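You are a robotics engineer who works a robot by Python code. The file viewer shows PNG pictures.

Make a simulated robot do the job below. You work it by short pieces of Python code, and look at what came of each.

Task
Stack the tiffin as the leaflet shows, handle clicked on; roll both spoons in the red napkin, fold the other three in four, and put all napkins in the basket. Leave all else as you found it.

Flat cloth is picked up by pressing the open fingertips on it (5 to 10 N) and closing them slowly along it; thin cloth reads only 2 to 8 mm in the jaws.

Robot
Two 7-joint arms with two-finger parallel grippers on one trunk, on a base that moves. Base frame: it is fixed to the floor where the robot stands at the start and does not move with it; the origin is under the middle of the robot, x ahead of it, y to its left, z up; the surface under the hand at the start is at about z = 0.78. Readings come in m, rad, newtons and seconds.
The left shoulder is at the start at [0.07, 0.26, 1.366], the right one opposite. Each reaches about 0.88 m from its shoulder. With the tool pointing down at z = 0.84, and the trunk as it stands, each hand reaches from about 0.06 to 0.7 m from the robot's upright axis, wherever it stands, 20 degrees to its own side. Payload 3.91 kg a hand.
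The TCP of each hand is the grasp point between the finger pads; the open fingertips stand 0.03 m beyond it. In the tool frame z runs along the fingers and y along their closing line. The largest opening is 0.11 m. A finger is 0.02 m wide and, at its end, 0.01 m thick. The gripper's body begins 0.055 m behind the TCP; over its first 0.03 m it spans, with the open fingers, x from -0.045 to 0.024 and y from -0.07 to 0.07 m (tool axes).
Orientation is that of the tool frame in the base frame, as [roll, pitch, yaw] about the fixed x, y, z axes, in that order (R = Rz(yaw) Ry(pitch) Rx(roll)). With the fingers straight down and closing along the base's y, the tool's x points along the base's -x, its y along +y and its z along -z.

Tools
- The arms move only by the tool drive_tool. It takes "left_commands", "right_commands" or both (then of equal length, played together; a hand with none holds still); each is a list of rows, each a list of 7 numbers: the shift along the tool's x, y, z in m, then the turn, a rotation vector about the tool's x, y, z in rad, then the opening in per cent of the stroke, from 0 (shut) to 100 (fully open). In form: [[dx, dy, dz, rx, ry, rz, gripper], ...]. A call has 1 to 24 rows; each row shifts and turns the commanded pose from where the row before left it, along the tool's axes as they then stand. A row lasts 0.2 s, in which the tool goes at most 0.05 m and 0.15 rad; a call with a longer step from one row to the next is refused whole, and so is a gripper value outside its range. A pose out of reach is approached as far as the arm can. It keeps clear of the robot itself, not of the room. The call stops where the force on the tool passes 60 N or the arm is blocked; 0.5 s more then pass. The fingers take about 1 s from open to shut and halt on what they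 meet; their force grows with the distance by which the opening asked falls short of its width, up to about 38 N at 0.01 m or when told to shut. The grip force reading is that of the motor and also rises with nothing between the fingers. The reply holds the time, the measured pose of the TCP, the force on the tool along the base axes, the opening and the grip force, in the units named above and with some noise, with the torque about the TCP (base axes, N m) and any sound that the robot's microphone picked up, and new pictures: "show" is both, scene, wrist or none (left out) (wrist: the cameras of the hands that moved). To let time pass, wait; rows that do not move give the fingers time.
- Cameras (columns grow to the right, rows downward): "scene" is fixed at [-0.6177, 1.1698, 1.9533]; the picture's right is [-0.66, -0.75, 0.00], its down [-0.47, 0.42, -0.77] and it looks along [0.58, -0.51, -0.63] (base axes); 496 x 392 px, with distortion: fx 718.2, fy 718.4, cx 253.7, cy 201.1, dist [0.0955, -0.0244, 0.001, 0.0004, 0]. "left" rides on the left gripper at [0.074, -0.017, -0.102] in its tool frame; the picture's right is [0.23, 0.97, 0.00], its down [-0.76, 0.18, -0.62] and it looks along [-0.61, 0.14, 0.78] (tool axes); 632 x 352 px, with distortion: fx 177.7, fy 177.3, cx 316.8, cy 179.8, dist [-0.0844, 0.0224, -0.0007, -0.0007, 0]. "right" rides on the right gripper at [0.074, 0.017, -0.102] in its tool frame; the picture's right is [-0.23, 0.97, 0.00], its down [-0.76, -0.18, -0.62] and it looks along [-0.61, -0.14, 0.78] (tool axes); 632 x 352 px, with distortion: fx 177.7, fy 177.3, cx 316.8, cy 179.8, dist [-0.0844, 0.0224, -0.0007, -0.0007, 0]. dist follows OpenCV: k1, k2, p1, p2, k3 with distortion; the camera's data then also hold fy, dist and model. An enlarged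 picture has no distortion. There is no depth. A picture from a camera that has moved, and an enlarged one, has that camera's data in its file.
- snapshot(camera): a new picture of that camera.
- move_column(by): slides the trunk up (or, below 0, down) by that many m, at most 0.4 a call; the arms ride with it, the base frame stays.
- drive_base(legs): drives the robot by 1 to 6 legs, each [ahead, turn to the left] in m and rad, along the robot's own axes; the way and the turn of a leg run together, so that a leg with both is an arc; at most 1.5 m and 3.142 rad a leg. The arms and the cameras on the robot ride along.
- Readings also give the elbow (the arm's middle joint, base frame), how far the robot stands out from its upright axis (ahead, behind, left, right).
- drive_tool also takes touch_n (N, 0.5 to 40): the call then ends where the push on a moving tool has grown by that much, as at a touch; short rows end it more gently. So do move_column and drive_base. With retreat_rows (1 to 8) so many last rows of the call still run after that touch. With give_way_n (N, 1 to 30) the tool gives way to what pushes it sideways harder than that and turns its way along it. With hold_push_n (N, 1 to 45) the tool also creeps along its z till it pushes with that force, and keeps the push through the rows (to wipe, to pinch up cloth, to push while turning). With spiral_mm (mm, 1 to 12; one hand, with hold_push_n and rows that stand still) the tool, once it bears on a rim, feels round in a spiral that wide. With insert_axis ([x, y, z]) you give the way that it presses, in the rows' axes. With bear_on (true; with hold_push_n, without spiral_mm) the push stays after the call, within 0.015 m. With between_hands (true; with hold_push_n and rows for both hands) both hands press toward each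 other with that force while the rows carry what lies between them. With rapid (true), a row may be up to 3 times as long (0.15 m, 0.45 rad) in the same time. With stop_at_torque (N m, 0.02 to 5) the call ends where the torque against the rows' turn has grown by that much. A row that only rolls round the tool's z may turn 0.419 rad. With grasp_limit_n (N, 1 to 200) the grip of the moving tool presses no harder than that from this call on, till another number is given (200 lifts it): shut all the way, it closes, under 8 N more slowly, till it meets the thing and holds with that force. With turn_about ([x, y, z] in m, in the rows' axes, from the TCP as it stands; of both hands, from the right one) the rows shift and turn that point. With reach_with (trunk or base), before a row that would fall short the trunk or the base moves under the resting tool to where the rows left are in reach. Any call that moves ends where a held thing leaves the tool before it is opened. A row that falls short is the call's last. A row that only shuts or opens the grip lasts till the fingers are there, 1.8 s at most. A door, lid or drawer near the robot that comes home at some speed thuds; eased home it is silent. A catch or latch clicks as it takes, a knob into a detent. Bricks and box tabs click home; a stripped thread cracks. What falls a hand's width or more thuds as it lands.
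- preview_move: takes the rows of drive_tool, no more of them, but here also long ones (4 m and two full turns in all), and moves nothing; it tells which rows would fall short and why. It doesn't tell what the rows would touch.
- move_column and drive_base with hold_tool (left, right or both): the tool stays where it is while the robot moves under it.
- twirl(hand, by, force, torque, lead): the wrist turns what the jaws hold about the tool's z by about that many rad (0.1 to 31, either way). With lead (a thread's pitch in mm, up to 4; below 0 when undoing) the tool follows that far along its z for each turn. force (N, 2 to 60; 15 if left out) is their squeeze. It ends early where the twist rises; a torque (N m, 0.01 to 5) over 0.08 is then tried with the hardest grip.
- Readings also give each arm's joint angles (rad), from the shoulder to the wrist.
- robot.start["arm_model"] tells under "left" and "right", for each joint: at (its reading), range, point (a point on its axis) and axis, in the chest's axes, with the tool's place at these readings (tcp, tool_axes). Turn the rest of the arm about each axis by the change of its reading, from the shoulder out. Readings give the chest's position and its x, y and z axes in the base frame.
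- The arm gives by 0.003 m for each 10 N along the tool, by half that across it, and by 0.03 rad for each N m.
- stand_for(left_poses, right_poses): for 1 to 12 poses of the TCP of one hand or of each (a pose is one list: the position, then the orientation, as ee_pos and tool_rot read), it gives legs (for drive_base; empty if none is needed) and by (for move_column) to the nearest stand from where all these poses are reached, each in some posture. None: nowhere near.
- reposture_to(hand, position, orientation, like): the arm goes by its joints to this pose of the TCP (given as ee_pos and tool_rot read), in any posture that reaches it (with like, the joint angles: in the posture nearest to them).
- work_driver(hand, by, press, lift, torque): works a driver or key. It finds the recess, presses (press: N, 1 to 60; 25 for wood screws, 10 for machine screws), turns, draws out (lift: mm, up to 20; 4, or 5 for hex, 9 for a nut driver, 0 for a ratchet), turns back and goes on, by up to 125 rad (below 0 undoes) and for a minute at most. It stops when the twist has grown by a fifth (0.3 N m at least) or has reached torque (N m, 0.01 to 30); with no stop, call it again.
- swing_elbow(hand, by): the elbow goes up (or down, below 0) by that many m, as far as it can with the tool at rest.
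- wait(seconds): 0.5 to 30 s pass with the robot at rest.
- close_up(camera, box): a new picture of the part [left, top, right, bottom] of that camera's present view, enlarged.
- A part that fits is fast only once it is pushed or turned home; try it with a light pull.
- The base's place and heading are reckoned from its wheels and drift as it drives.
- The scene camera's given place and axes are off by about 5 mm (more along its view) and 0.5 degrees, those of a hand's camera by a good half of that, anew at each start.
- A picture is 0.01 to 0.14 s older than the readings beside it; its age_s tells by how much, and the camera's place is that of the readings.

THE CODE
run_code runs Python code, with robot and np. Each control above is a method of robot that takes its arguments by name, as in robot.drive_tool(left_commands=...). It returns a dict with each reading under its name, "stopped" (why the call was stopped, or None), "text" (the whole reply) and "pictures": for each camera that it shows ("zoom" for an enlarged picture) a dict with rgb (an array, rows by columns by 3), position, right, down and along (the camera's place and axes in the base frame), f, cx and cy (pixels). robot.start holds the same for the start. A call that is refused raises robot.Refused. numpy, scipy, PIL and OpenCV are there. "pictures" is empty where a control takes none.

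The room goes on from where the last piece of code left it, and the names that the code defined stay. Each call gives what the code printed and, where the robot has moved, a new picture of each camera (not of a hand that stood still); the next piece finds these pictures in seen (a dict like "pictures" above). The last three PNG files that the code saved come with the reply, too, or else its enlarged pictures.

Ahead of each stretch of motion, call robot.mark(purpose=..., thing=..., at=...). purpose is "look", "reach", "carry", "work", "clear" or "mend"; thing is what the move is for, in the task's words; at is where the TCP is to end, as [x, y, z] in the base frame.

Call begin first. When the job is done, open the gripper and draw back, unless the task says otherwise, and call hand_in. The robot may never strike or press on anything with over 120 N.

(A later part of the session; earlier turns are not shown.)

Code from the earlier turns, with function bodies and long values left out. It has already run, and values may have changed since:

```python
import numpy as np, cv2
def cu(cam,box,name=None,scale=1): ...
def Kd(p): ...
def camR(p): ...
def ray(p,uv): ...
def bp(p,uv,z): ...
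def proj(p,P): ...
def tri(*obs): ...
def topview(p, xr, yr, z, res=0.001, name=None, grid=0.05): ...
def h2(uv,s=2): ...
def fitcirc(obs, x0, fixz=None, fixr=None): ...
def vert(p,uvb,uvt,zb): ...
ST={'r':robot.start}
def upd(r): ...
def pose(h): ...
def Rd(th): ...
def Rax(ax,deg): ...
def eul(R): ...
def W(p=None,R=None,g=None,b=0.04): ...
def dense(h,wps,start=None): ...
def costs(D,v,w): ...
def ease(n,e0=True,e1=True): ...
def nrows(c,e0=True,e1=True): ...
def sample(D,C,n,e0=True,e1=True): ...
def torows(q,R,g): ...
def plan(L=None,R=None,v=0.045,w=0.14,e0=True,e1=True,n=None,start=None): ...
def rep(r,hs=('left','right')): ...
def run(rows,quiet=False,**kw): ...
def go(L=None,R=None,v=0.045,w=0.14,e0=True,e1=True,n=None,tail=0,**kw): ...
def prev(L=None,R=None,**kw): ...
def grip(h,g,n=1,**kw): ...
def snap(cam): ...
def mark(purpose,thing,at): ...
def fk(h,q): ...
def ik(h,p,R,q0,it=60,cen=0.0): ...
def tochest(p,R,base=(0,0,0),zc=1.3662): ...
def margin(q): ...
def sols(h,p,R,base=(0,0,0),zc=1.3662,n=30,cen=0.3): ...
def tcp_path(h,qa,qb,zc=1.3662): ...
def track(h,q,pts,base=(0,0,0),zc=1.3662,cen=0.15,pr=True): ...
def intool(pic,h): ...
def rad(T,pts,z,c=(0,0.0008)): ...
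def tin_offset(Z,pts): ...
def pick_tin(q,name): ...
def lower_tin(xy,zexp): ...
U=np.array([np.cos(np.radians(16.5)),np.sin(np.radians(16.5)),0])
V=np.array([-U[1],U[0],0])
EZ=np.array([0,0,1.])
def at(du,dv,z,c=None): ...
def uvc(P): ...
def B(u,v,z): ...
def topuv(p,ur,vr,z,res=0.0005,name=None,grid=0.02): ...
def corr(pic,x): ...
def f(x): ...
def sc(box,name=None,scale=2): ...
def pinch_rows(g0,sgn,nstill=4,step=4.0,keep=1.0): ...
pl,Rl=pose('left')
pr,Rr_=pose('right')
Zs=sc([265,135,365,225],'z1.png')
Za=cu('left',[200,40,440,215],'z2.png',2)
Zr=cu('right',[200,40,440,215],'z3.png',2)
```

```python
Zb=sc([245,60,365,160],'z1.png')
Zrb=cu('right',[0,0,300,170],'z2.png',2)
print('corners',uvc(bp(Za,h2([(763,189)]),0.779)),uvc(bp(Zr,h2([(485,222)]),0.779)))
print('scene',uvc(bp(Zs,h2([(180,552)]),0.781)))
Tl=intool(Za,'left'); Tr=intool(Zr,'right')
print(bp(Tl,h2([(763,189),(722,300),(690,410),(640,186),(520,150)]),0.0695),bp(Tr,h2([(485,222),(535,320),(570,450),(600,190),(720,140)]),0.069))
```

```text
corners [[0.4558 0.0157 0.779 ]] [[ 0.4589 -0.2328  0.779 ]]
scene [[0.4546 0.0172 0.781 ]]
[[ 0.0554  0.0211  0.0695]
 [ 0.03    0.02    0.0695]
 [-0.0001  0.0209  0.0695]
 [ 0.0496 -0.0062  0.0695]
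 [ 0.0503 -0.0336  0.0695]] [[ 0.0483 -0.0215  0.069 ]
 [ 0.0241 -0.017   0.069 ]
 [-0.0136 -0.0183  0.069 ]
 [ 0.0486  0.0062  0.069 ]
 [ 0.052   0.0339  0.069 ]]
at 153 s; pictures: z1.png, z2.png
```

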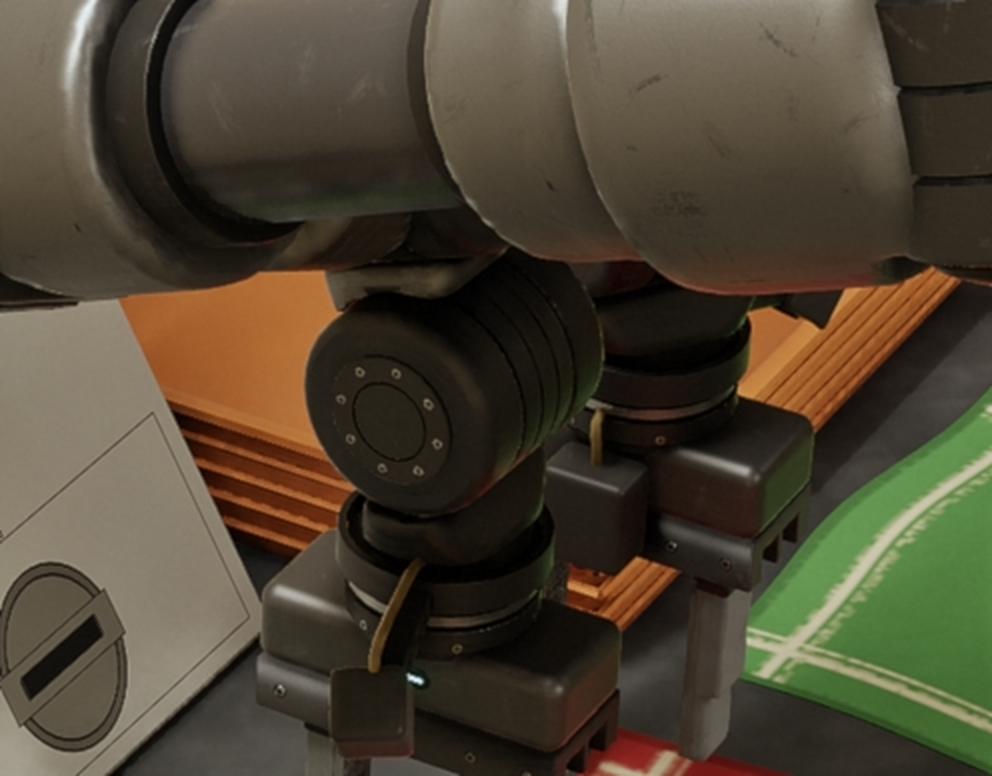

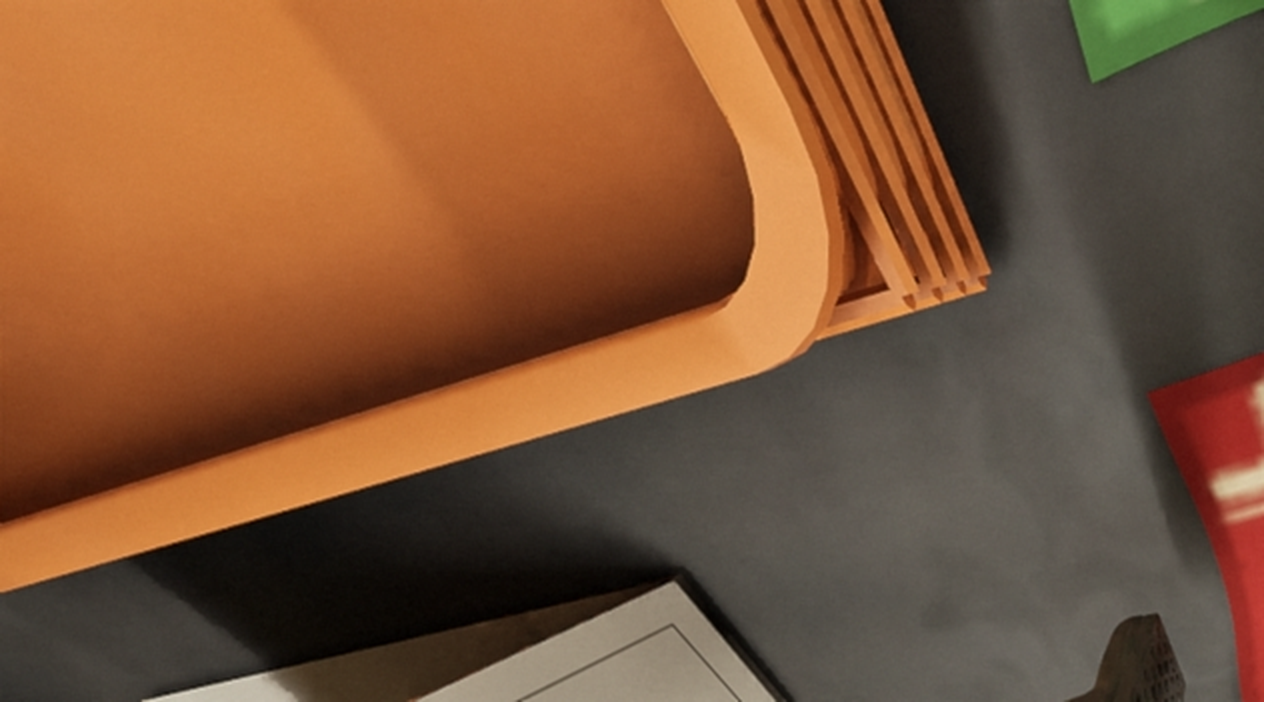

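```python
mark('reach','red napkin',B(0.428,-0.11,0.811))
r=go(L=[W(B(0.4265,0.001,0.83),Rd(107),g=47,b=0.01),W(B(0.4265,0.001,0.8122))],R=[W(B(0.431,-0.2215,0.83),Rd(-73),g=47,b=0.01),W(B(0.431,-0.2215,0.8122))],v=0.02)
mark('work','red napkin',B(0.403,-0.11,0.811))
r=run({'left':pinch_rows(47,-1,step=5),'right':pinch_rows(47,1,step=5)},hold_push_n=7)
Zs=sc([265,135,365,225],'z1.png')
Za=cu('left',[230,60,410,215],'z2.png',2)
Zr=cu('right',[230,60,410,215],'z3.png',2)
```

```text
t 154.7 stopped: None
  left [0.4091 0.1221 0.8116] th 106.9 zax [-0.004 -0.005 -1.   ] F [-0.2, 0.5, 0.8] M [-0.06, -0.04, 0.0] w 0.0522 gf 0.1 q [1.089, 0.272, -1.916, 1.546, -1.072, -0.447, 1.536] el [0.395, 0.334, 1.184]
  right [ 0.4763 -0.0895  0.8119] th -73.0 zax [-0.002  0.001 -1.   ] F [0.1, -0.2, 0.1] M [0.02, 0.02, 0.0] w 0.0515 gf 0.0 q [1.152, 0.122, -1.96, 1.244, -1.026, -0.257, 0.834] el [0.411, -0.278, 1.201]
  TEXT: left joints allow a turn about the tool's z of: [4.887, -1.745] | right joints allow a turn about the tool's z of: [2.618, -4.189]
t 157.9 stopped: None
  left [0.3852 0.1145 0.8113] th 107.1 zax [ 0.005 -0.006 -1.   ] F [1.8, 0.7, 7.9] M [-0.07, -0.01, 0.0] w 0.0022 gf 17.1 q [1.065, 0.265, -1.918, 1.611, -1.093, -0.51, 1.606] el [0.391, 0.331, 1.176]
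  right [ 0.4527 -0.0959  0.8112] th -73.0 zax [ 0.008  0.003 -1.   ] F [1.7, -0.1, 6.8] M [0.04, 0.03, -0.01] w 0.0022 gf 15.7 q [1.136, 0.166, -1.957, 1.36, -1.03, -0.333, 0.89] el [0.408, -0.294, 1.197]
  TEXT: left joints allow a turn about the tool's z of: [4.887, -1.571] | right joints allow a turn about the tool's z of: [2.443, -4.189]
at 158 s; pictures: scene, right, left, z1.png, z2.png, z3.png
```

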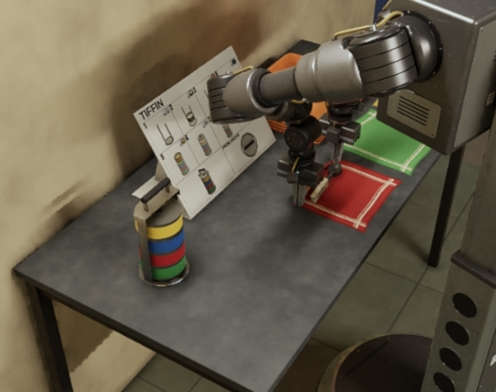

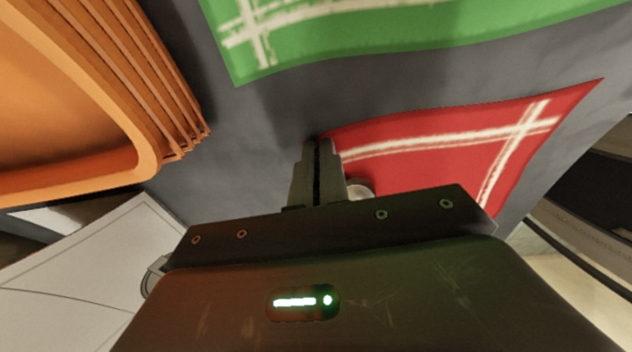

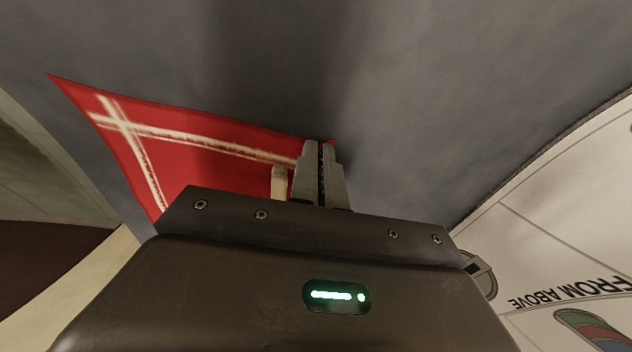

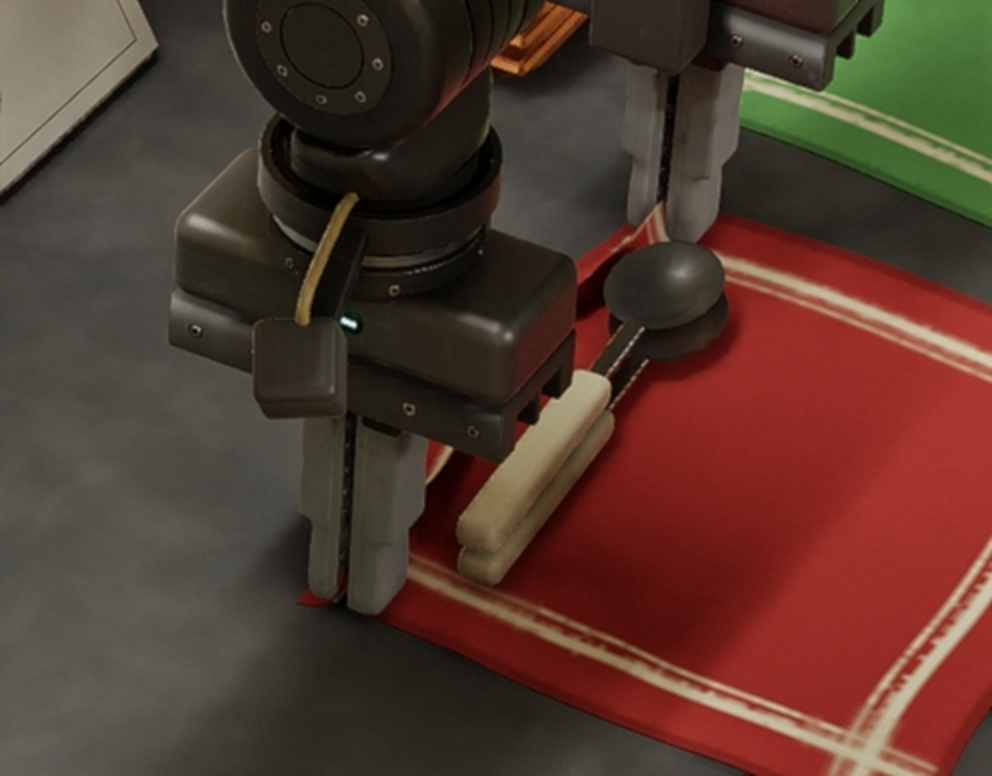

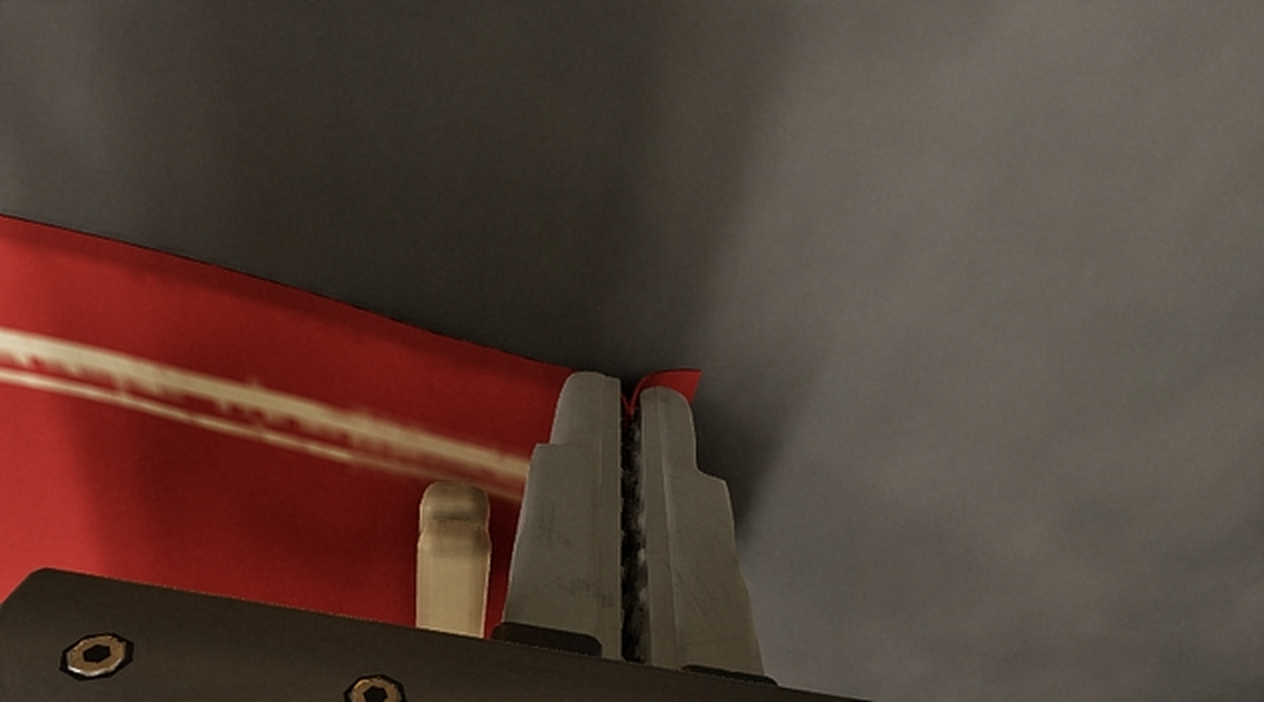

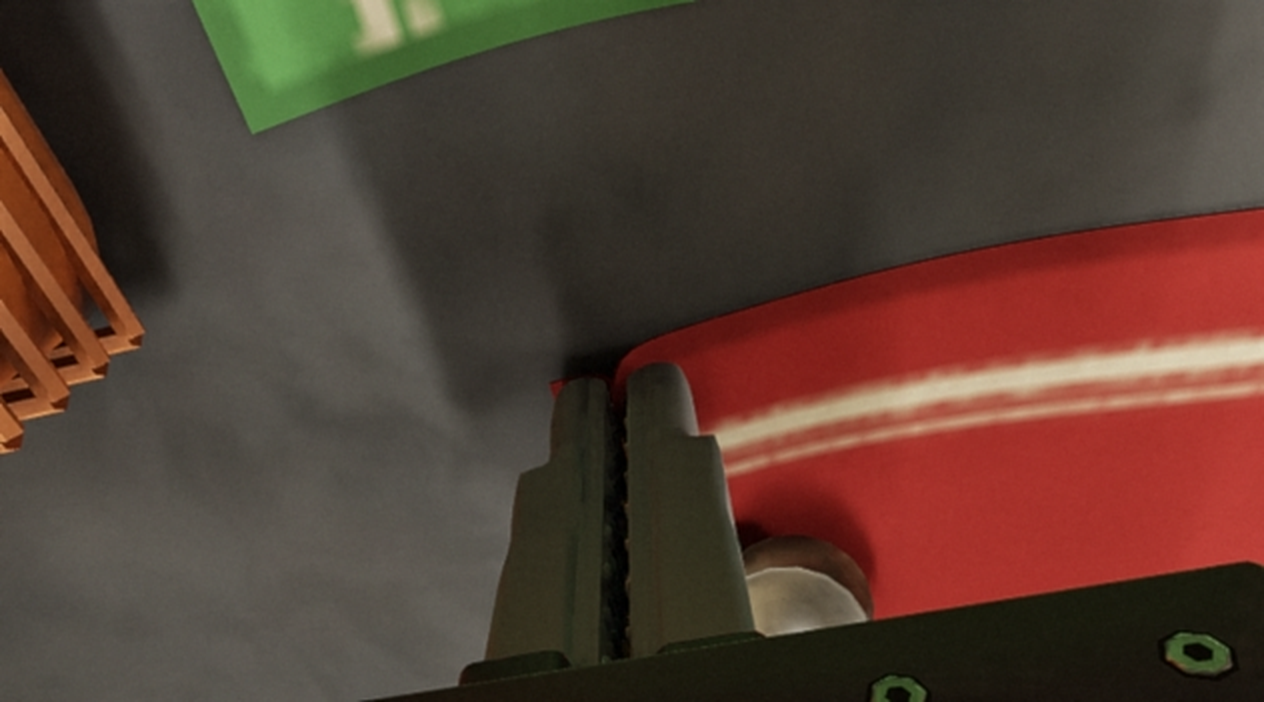

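```python
def TW(u,v,h,th,tilt=0,g=None,b=0.02,ax=None):
    # waypoint given by the fingertip point; tilt>0: wrist leans toward the robot
    R=Rax(-V if ax is None else ax,tilt)@Rd(th) if tilt else Rd(th)
    return W(B(u,v,0.780+h)-0.03*R[:,2],R,g,b)
def tipuv(h):
    p,R=pose(h); return uvc(p+0.03*R[:,2]-0.78*EZ)[0]
print(tipuv('left'),tipuv('right'))
L=[TW(0.399,0.001,0.012,107,5,b=0.005),TW(0.391,0.001,0.024,107,20,b=0.005),TW(0.378,0.001,0.029,107,40)]
Rr=[TW(0.404,-0.2215,0.012,-73,5,b=0.005),TW(0.398,-0.2215,0.024,-73,20,b=0.005),TW(0.386,-0.2215,0.029,-73,40)]
rr=prev(L=L,R=Rr,v=0.012,w=0.08)
if 'fall short' not in rr['text']:
    mark('work','red napkin',B(0.365,-0.11,0.832))
    r=go(L=L,R=Rr,v=0.012,w=0.08)
    print(tipuv('left'),tipuv('right'))
    Zs=sc([275,135,375,215],'z1.png')
    Za=cu('left',[200,60,440,215],'z2.png',2)
    Zr=cu('right',[200,60,440,215],'z3.png',2)
```

```text
[0.402  0.0002 0.0013] [ 0.4071 -0.2205  0.0012]
11 rows; left hand would fall short: row 10 (row 10: joint 3, 5 at its end (1 is at the shoulder); short by 0.004 m and 0.052 rad; another posture of the arm reaches the last pose; with reach_with the robot looks for a place from which the rows are in reach)
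at 158 s; pictures: scene
```

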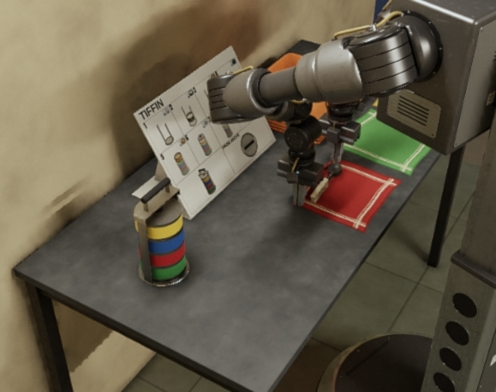

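```python
def curq(h): return np.array(ST['r'][h+'_joint angles'])
def curbase():
    r=ST['r']; c=r['chest position']; ax=np.array(r['chest axes']); return (c[0],c[1],np.arctan2(ax[0][1],ax[0][0])),c[2]
base,zc=curbase(); print(base,zc)
for h,ws in (('left',[TW(0.402,0.001,0.001,107,0),TW(0.391,0.001,0.024,107,20),TW(0.378,0.001,0.029,107,40),TW(0.37,0.001,0.029,107,55)]),('right',[TW(0.407,-0.2215,0.001,-73,0),TW(0.398,-0.2215,0.024,-73,20),TW(0.386,-0.2215,0.029,-73,40),TW(0.38,-0.2215,0.029,-73,55)])):
    track(h,curq(h),[(w['p'],w['R']) for w in ws],base,zc)
    for w in ws[::2]:
        for q,el in sols(h,w['p'],w['R'],base,zc,n=14)[:3]: print('     ',q.round(2),'m %.2f'%margin(q).min(),el.round(2))
```

```text
(-0.0007, 0.0001, np.float64(0.0)) 1.3663
[0.385 0.115 0.811] [ 1.02  0.28 -1.84  1.6  -1.15 -0.54  1.57] err 0.0000 m 0.32 [ 0.38  0.34 -0.2 ]
[0.365 0.109 0.832] [ 1.07  0.11 -2.07  1.79 -1.34 -0.92  2.12] err 0.0000 m 0.12 [ 0.4   0.28 -0.19]
[0.344 0.103 0.832] [ 1.09 -0.4  -2.57  1.75 -1.47 -0.86  3.  ] err 0.0808 m 0.00 [ 0.36  0.1  -0.18]
[0.331 0.099 0.826] [ 0.46  0.2  -1.64  1.65 -1.22 -2.01  1.54] err 0.0194 m 0.00 [ 0.24  0.3  -0.34]
      [ 1.01  0.28 -1.82  1.59 -1.16 -0.55  1.56] m 0.30 [ 0.38  0.34 -0.2 ]
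      [ 0.07  0.05 -0.64  1.67  0.56 -1.72 -1.19] m 0.28 [ 0.12  0.26 -0.38]
      [-0.3  -0.15 -0.73  1.8   1.18 -0.64 -1.88] m 0.25 [-0.02  0.18 -0.36]
      [ 0.57  0.33 -1.66  1.85 -0.69 -1.76  1.02] m 0.25 [ 0.27  0.35 -0.31]
[ 0.453 -0.097  0.811] [ 1.07  0.19 -1.82  1.33 -1.11 -0.39  0.81] err 0.0000 m 0.35 [ 0.4  -0.3  -0.19]
[ 0.435 -0.102  0.832] [ 0.87  0.39 -1.62  1.7  -0.97 -0.94  0.69] err 0.0000 m 0.49 [ 0.35 -0.38 -0.23]
[ 0.415 -0.108  0.832] [ 0.63  0.53 -1.81  1.84  0.47 -1.11 -0.48] err 0.0000 m 0.67 [ 0.27 -0.43 -0.28]
[ 0.404 -0.111  0.826] [ 0.18  0.48 -1.42  1.75  0.84 -0.67 -1.13] err 0.0000 m 0.63 [ 0.14 -0.41 -0.34]
      [ 0.21 -0.07 -0.54  1.44  0.53 -1.67 -1.86] m 0.33 [ 0.18 -0.22 -0.36]
      [ 1.04  0.2  -1.76  1.32 -1.15 -0.43  0.78] m 0.32 [ 0.39 -0.3  -0.2 ]
      [ 0.3   0.5  -1.36  1.84  0.47 -1.04 -0.88] m 0.67 [ 0.18 -0.42 -0.33]
at 158 s; pictures: none, as the robot has not moved
```

```python
L=[TW(0.399,0.001,0.012,107,4,b=0.005),TW(0.391,0.001,0.024,107,15,b=0.005),TW(0.376,0.001,0.029,107,30)]
Rr=[TW(0.404,-0.2215,0.012,-73,4,b=0.005),TW(0.398,-0.2215,0.024,-73,15,b=0.005),TW(0.384,-0.2215,0.029,-73,30)]
rr=prev(L=L,R=Rr,v=0.012,w=0.08)
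if 'fall short' not in rr['text']:
    mark('work','red napkin',B(0.365,-0.11,0.835))
    r=go(L=L,R=Rr,v=0.012,w=0.08)
    print(tipuv('left'),tipuv('right'))
    Zs=sc([275,135,375,215],'z1.png')
    Za=cu('left',[200,60,440,215],'z2.png',2)
    Zr=cu('right',[200,60,440,215],'z3.png',2)
```

```text
9 rows; every row is in reach
t 160.2 stopped: None
  left [0.3455 0.1038 0.8332] th 106.6 zax [ 0.474  0.138 -0.87 ] F [0.3, 0.0, 0.2] M [-0.03, 0.04, -0.02] w 0.0022 gf 17.7 q [1.136, -0.182, -2.421, 1.815, -1.463, -0.923, 2.662] el [0.395, 0.172, 1.189]
  right [ 0.4161 -0.1084  0.8316] th -73.2 zax [ 0.473  0.134 -0.871] F [0.5, 0.2, -0.4] M [0.01, 0.06, -0.01] w 0.0022 gf 15.7 q [1.084, 0.358, -2.126, 1.838, -0.529, -1.056, 0.791] el [0.384, -0.368, 1.181]
  TEXT: left joints allow a turn about the tool's z of: [5.585, -0.349] | right joints allow a turn about the tool's z of: [5.061, -4.189]
[0.3756 0.0013 0.0271] [ 0.3829 -0.2223  0.0255]
at 160 s; pictures: scene, right, left, z1.png, z2.png, z3.png
```

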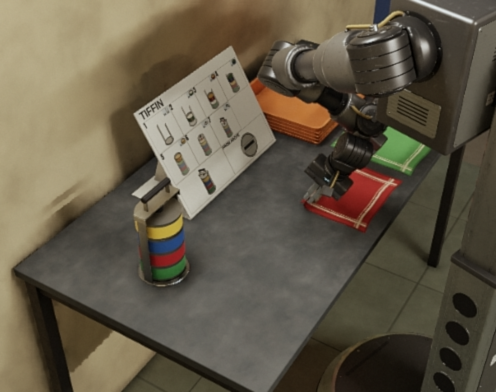

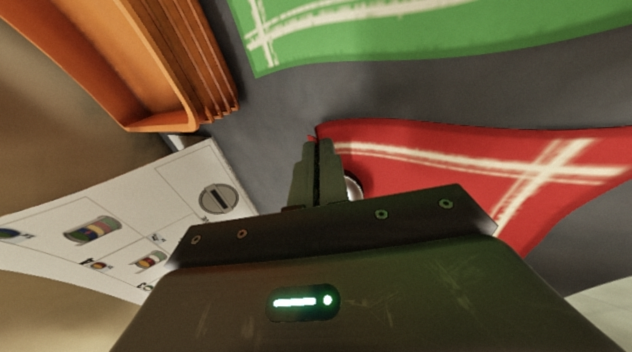

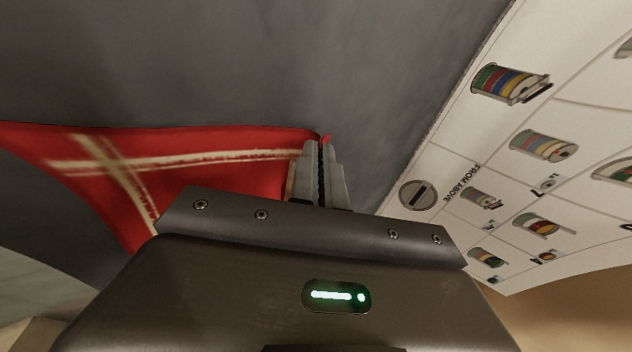

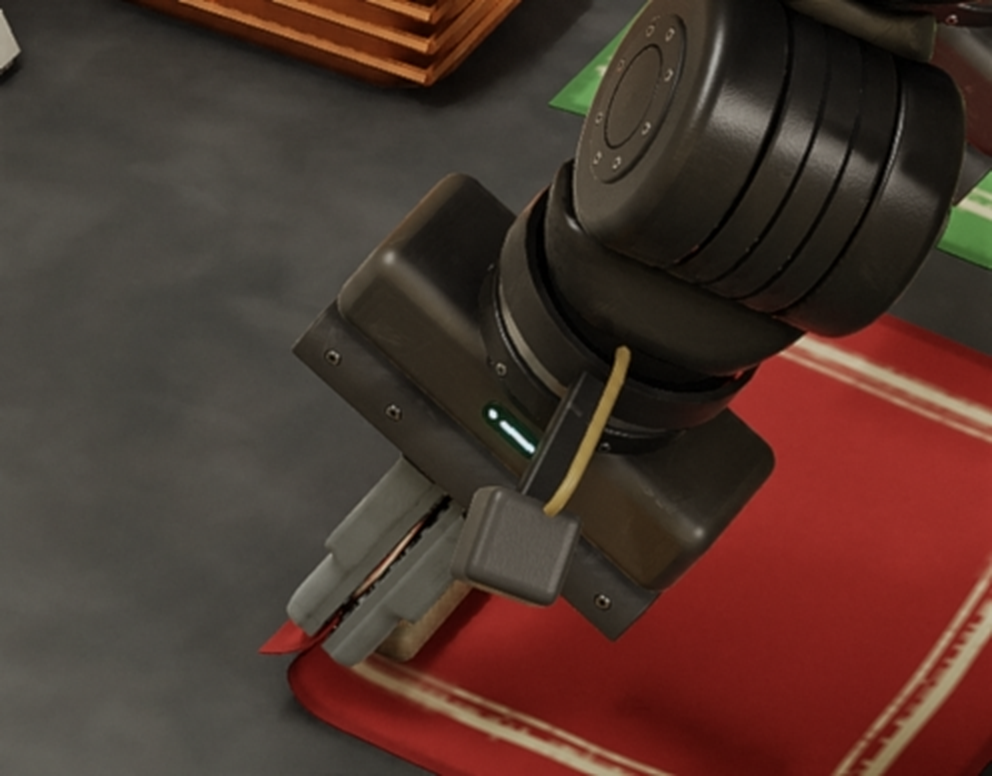

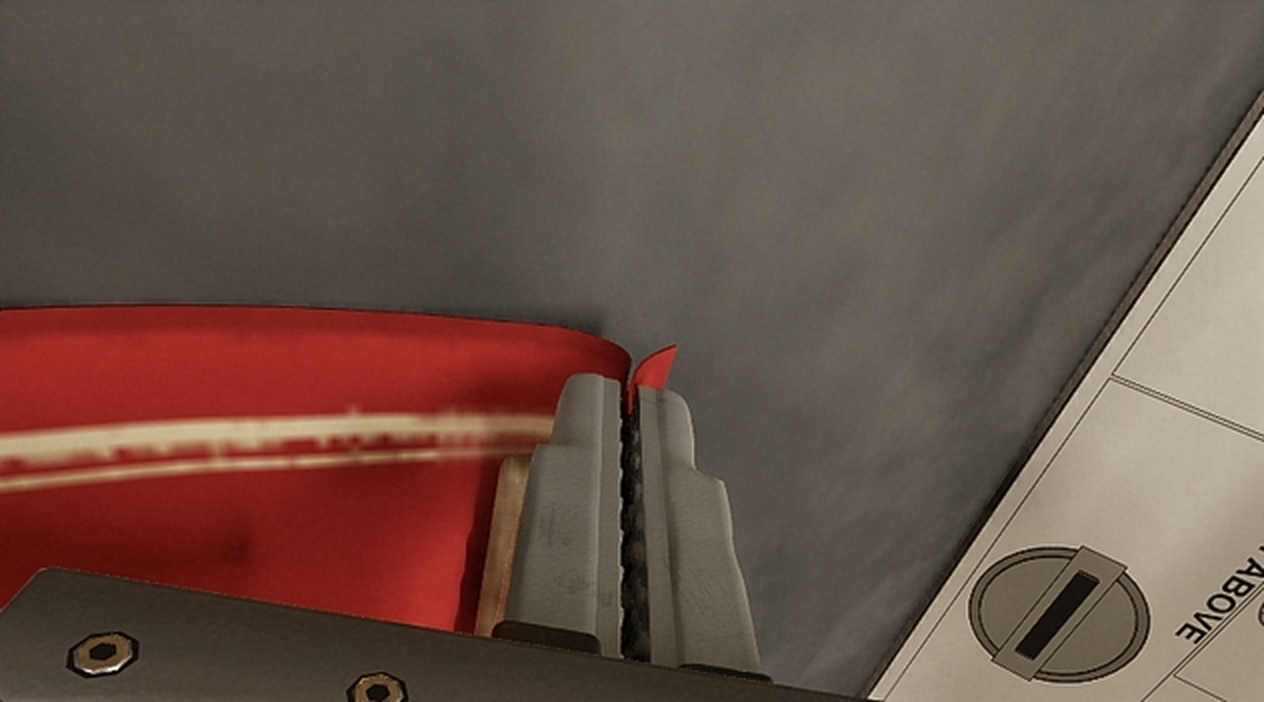

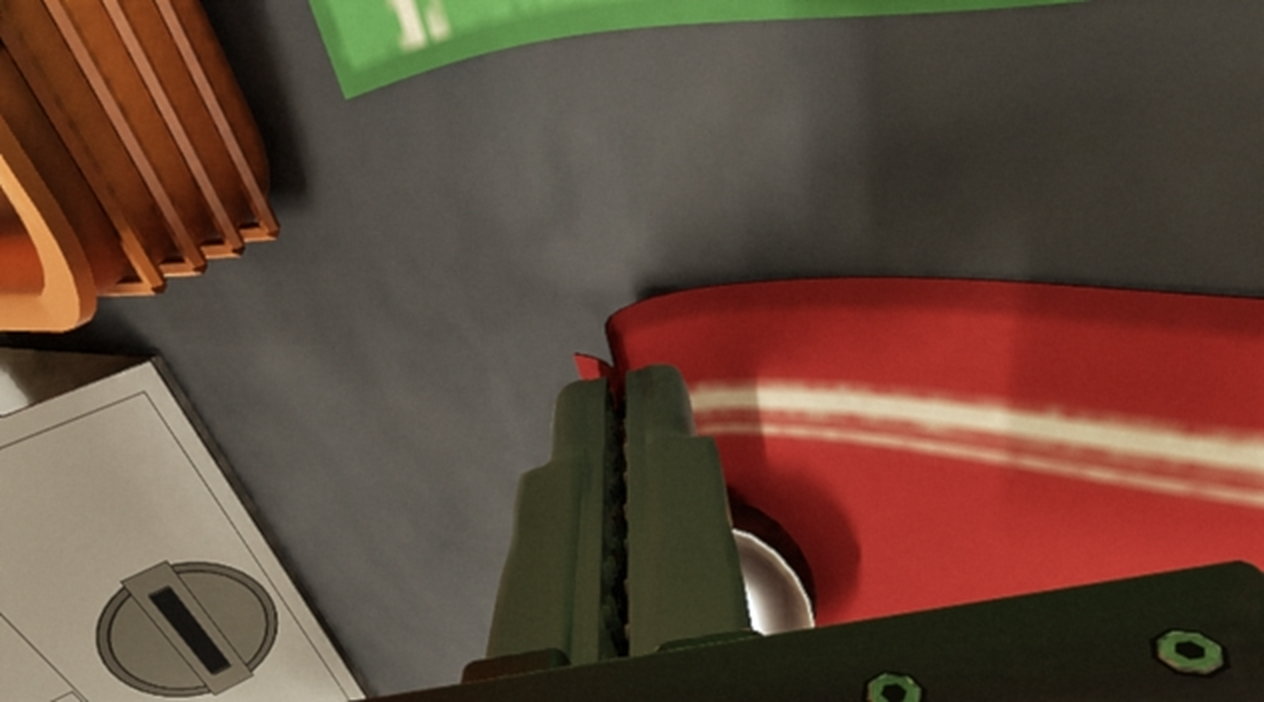

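```python
for tl in (29,27,25,22):
    L=[TW(0.357,0.001,0.027,107,tl)]
    Rr=[TW(0.364,-0.2222,0.027,-73,32)]
    rr=prev(L=L,R=Rr,v=0.008,w=0.06)
    if 'fall short' not in rr['text']: break
r=go(L=L,R=Rr,v=0.008,w=0.06)
print(tipuv('left'),tipuv('right'))
Zs=sc([275,135,375,215],'z1.png')
Za=cu('left',[200,60,440,215],'z2.png',2)
Zr=cu('right',[200,60,440,215],'z3.png',2)
```

```text
4 rows; every row is in reach
t 161.5 stopped: None
  left [0.3289 0.0979 0.8329] th 107.1 zax [ 0.466  0.137 -0.874] F [0.2, 0.3, 0.2] M [-0.04, 0.04, -0.02] w 0.0022 gf 17.7 q [1.14, -0.255, -2.487, 1.836, -1.456, -0.887, 2.773] el [0.388, 0.146, 1.193]
  right [ 0.397  -0.1144  0.8323] th -73.3 zax [ 0.51   0.155 -0.846] F [0.3, -0.1, -0.6] M [0.03, 0.01, 0.0] w 0.0022 gf 16.4 q [1.079, 0.379, -2.227, 1.899, -0.295, -1.143, 0.66] el [0.379, -0.377, 1.179]
  TEXT: left joints allow a turn about the tool's z of: [5.76, -0.175] | right joints allow a turn about the tool's z of: [4.887, -4.189]
[0.3577 0.0004 0.0267] [ 0.3641 -0.2223  0.0269]
at 162 s; pictures: scene, right, left, z1.png, z2.png, z3.png
```

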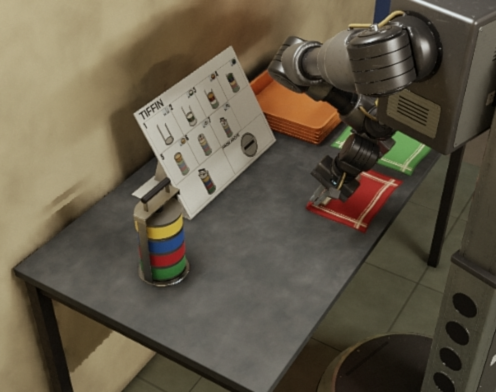

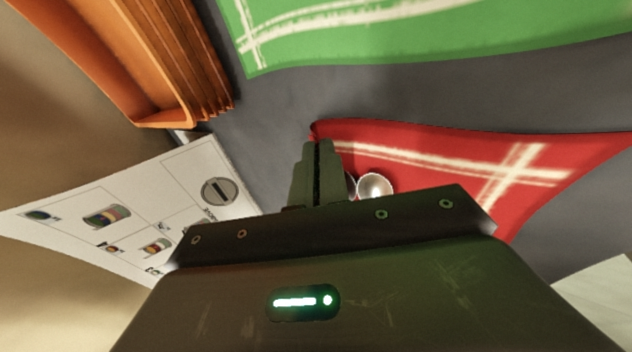

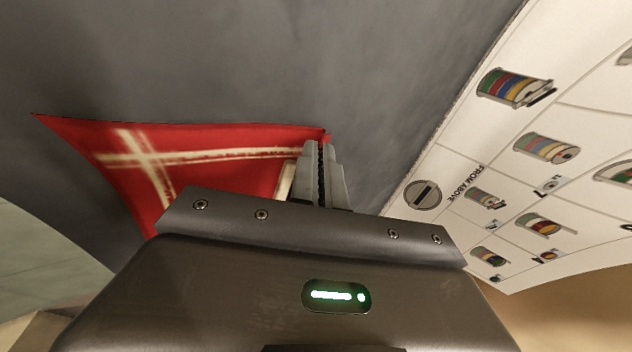

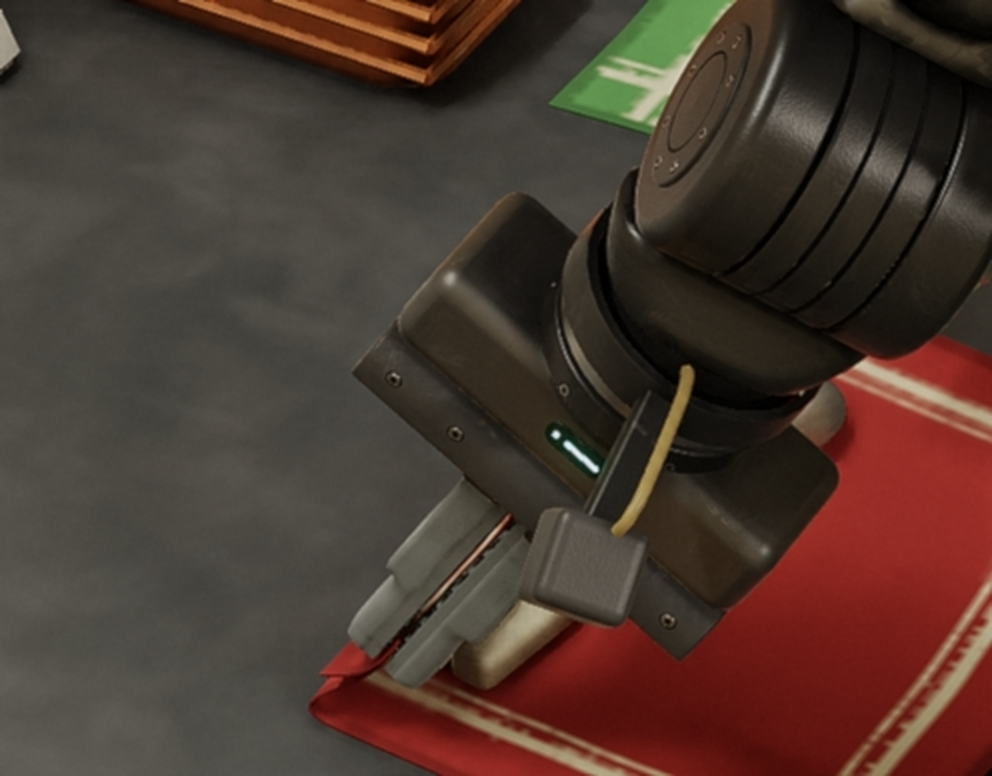

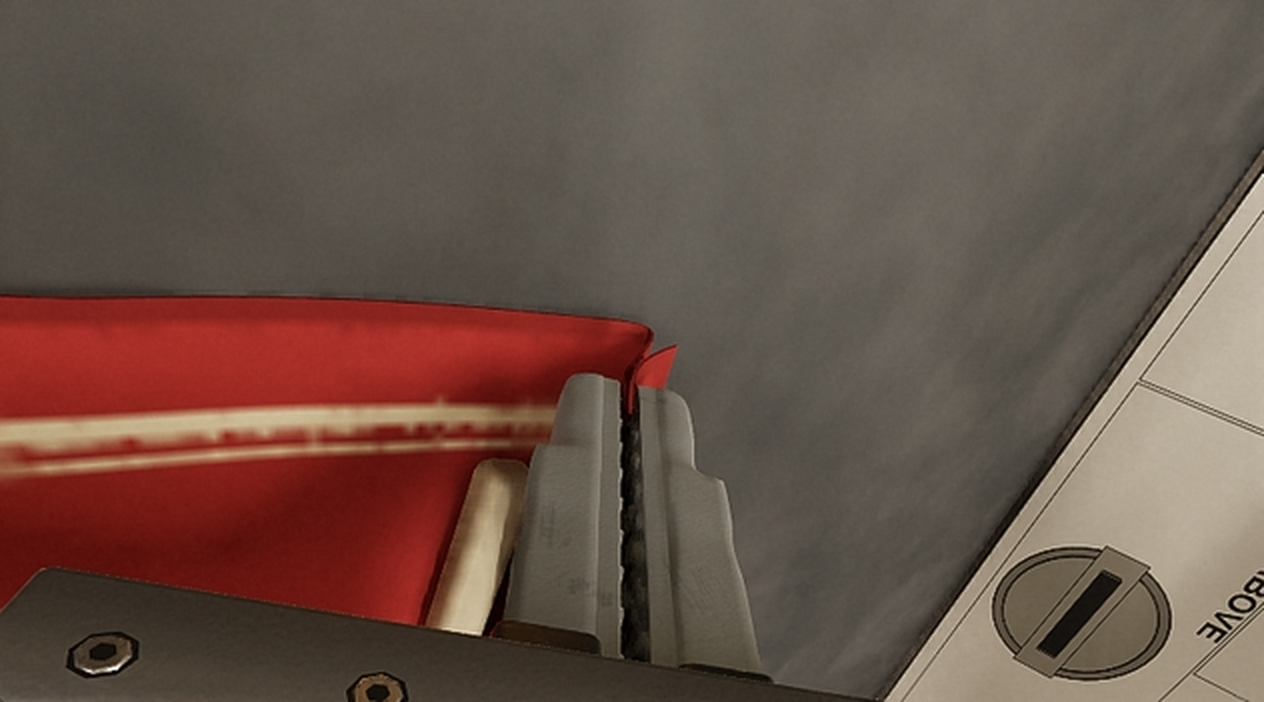

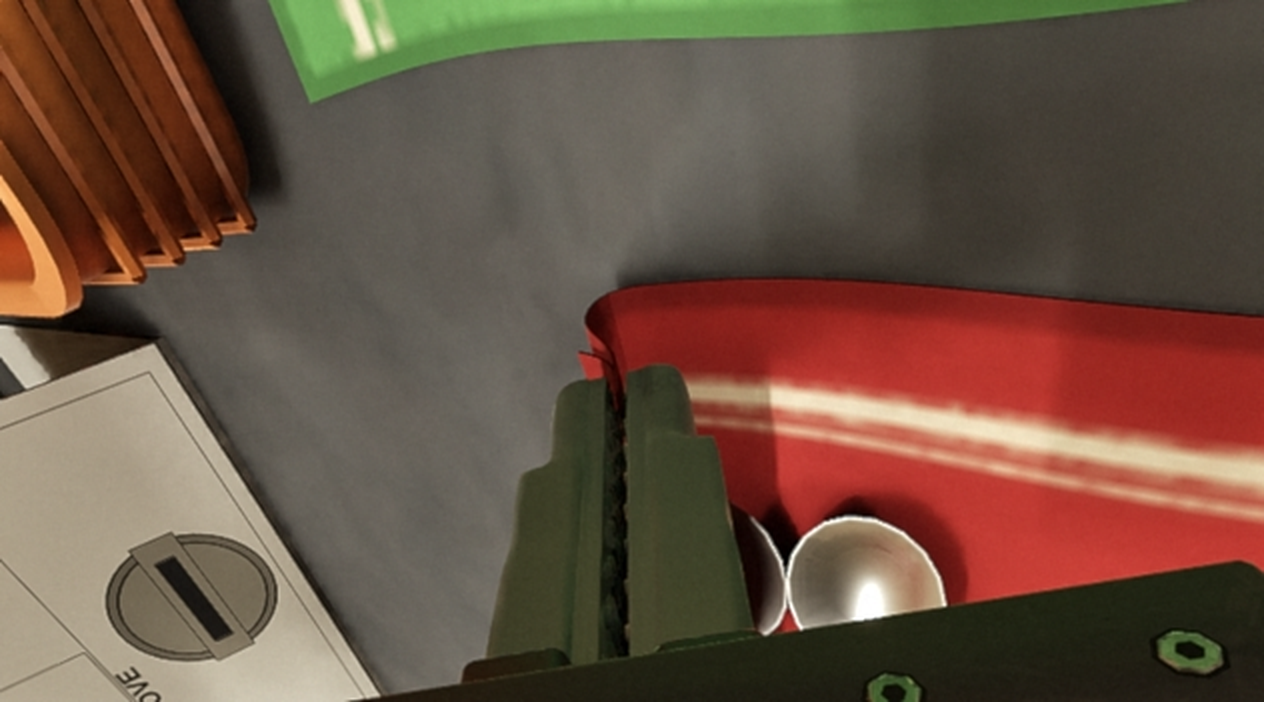

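```python
mark('mend','red napkin',B(0.40,-0.11,0.815))
L=[TW(0.378,0.001,0.027,107,18,b=0.008),TW(0.392,0.001,0.018,107,6,b=0.006),TW(0.398,0.001,0.008,107,0)]
Rr=[TW(0.385,-0.2215,0.027,-73,18,b=0.008),TW(0.399,-0.2215,0.018,-73,6,b=0.006),TW(0.405,-0.2215,0.008,-73,0)]
rr=prev(L=L,R=Rr,v=0.012,w=0.08)
if 'fall short' not in rr['text']:
    r=go(L=L,R=Rr,v=0.012,w=0.08,quiet=True)
    r=go(L=[TW(0.409,0.001,0.009,107,0,g=20,b=0.003),TW(0.41,-0.005,0.045,107,0,g=25,b=0.01),TW(0.375,-0.05,0.05,107,0,g=25)],R=[TW(0.416,-0.2215,0.009,-73,0,g=20,b=0.003),TW(0.418,-0.2215,0.045,-73,0,g=30,b=0.01),TW(0.425,-0.235,0.075,-73,0,g=47)],v=0.012)
    Zs=sc([265,135,415,245],'z1.png')
    Za=cu('left',[200,30,440,215],'z2.png',2)
    Zr=cu('right',[240,60,480,215],'z3.png',2)
```

```text
9 rows; every row is in reach
t 166.5 stopped: None
  left [0.3728 0.0595 0.8603] th 107.0 zax [ 0.005 -0.003 -1.   ] F [0.0, 0.5, 0.3] M [-0.06, -0.01, -0.01] w 0.0277 gf 0.0 q [1.271, 0.07, -2.103, 1.728, -1.063, -0.382, 1.939] el [0.428, 0.26, 1.238]
  right [ 0.474  -0.105   0.8842] th -73.0 zax [-0.001  0.002 -1.   ] F [0.0, -0.2, -0.1] M [0.03, 0.0, -0.01] w 0.05 gf 0.1 q [1.215, 0.236, -1.785, 1.487, -1.241, -0.318, 0.939] el [0.419, -0.319, 1.229]
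  TEXT: left joints allow a turn about the tool's z of: [5.061, -1.222] | right joints allow a turn about the tool's z of: [2.094, -4.189]
at 166 s; pictures: scene, right, left, z1.png, z2.png, z3.png
```

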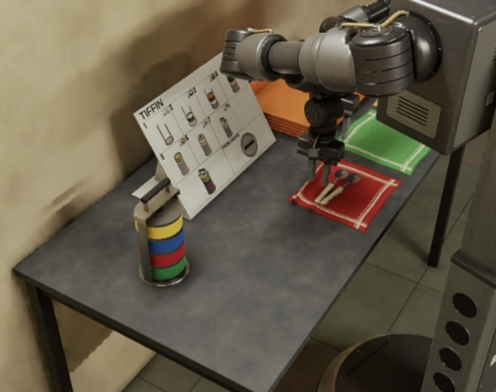

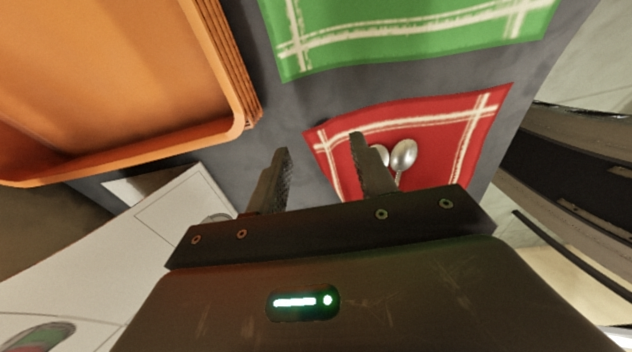

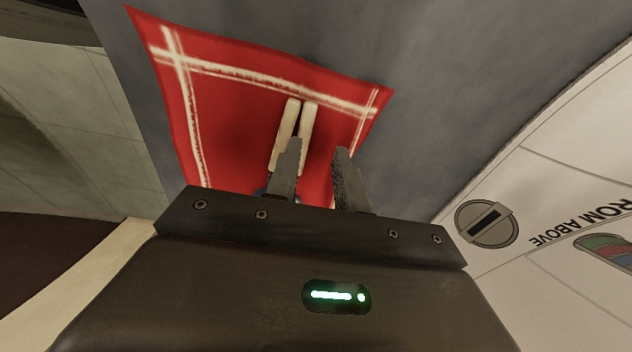

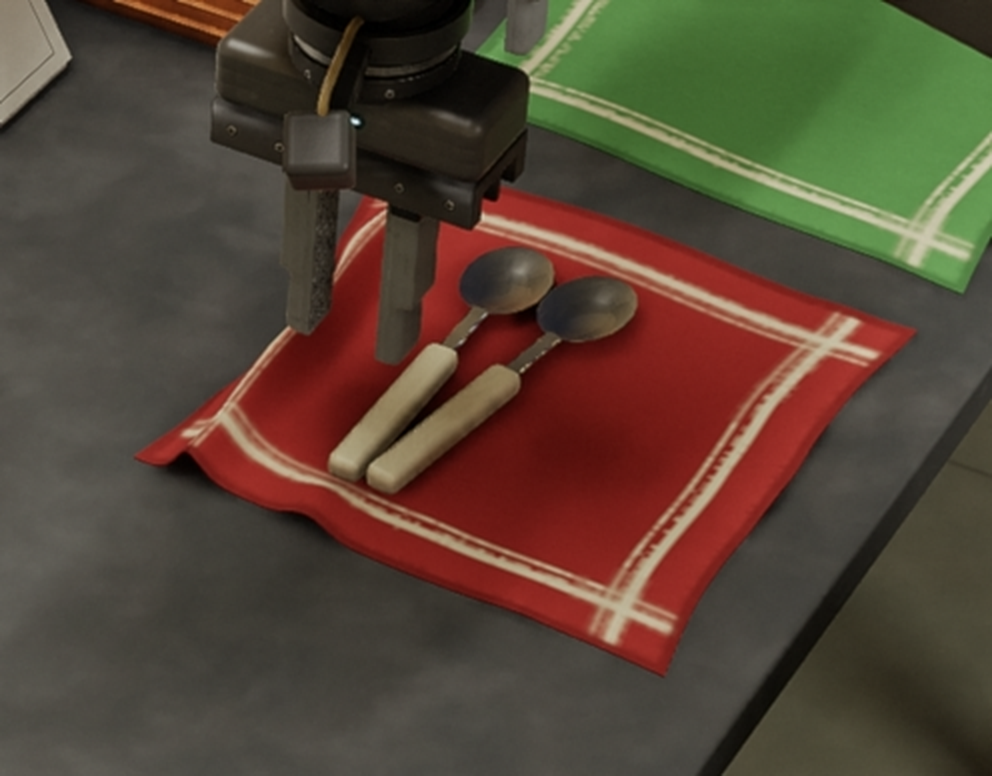

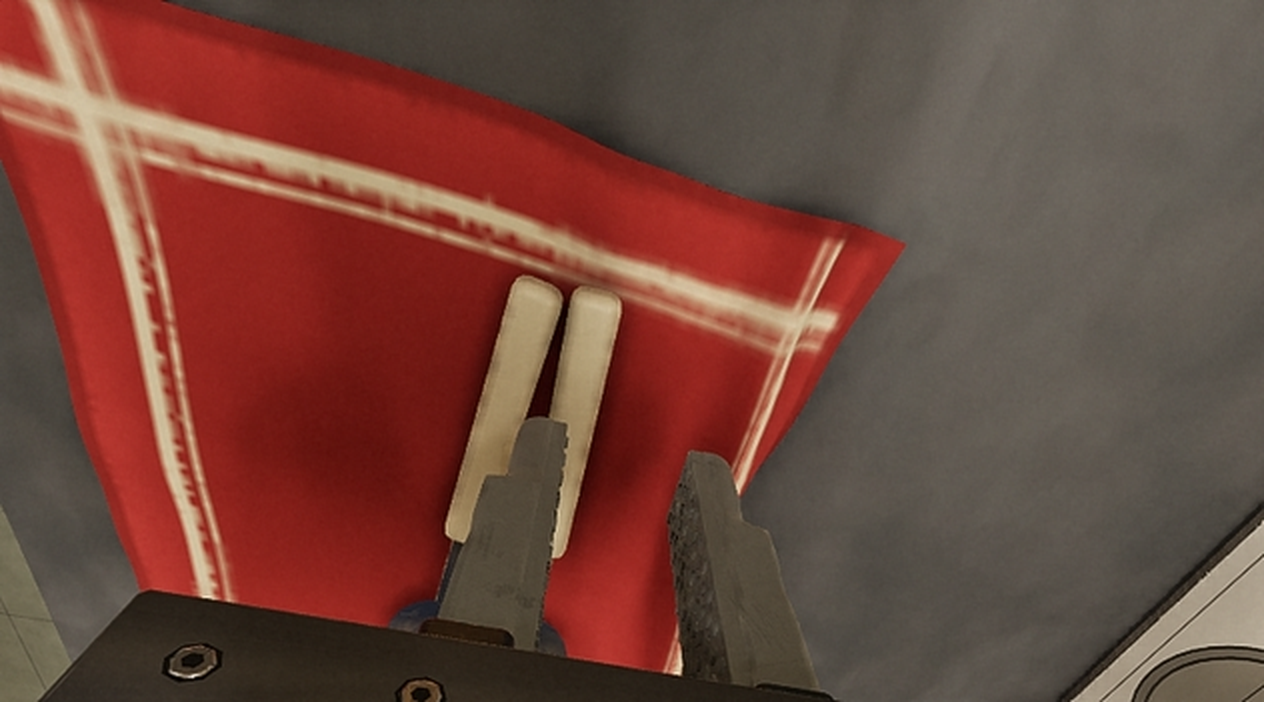

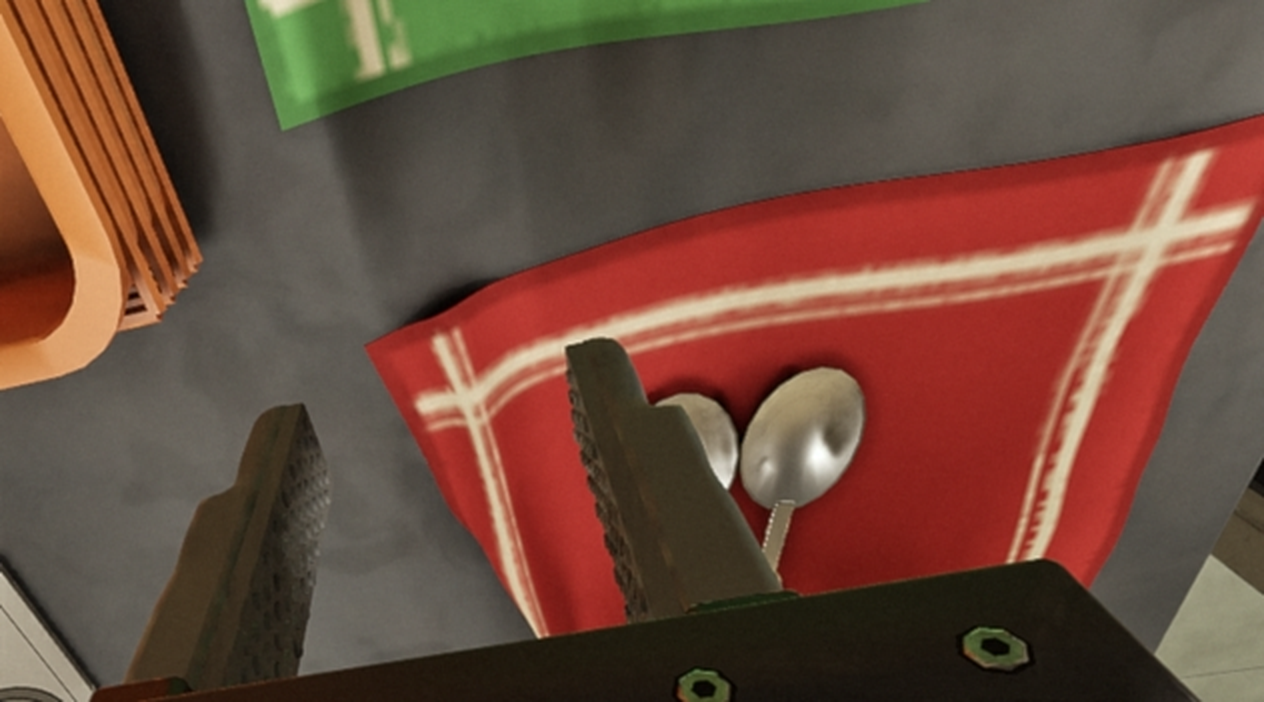

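```python
print('scene A',uvc(bp(Zs,h2([(343,463),(442,350),(507,281)]),0.7915)))
print('scene B',uvc(bp(Zs,h2([(382,477),(505,371),(587,309)]),0.7915)))
print('left A,B',uvc(bp(Za,h2([(597,287),(557,556),(538,278),(458,540)]),0.790)))
print('right B',uvc(bp(Zr,h2([(803,438),(785,502),(828,367),(690,440)]),0.790)))
print('corners',uvc(bp(Zs,h2([(135,458),(665,677),(916,329)]),0.781)),uvc(bp(Za,h2([(905,243)]),0.779)),uvc(bp(Zr,h2([(366,345)]),0.779)))
topuv(Zs,(0.18,0.48),(-0.27,0.05),0.783,0.0004,'z1.png');
```

```text
scene A [[ 0.3595 -0.016   0.7915]
 [ 0.3598 -0.1013  0.7915]
 [ 0.3584 -0.157   0.7915]]
scene B [[ 0.3426 -0.0164  0.7915]
 [ 0.3322 -0.1024  0.7915]
 [ 0.3224 -0.1572  0.7915]]
left A,B [[ 0.3612 -0.0181  0.79  ]
 [ 0.3666 -0.106   0.79  ]
 [ 0.3461 -0.0195  0.79  ]
 [ 0.333  -0.1072  0.79  ]]
right B [[ 0.3226 -0.1714  0.79  ]
 [ 0.3262 -0.1478  0.79  ]
 [ 0.3176 -0.1941  0.79  ]
 [ 0.3562 -0.1783  0.79  ]]
corners [[ 0.4359  0.013   0.781 ]
 [ 0.2038  0.0207  0.781 ]
 [ 0.2081 -0.2298  0.781 ]] [[0.4375 0.0088 0.779 ]] [[ 0.4462 -0.2249  0.779 ]]
at 166 s; pictures: z1.png
```

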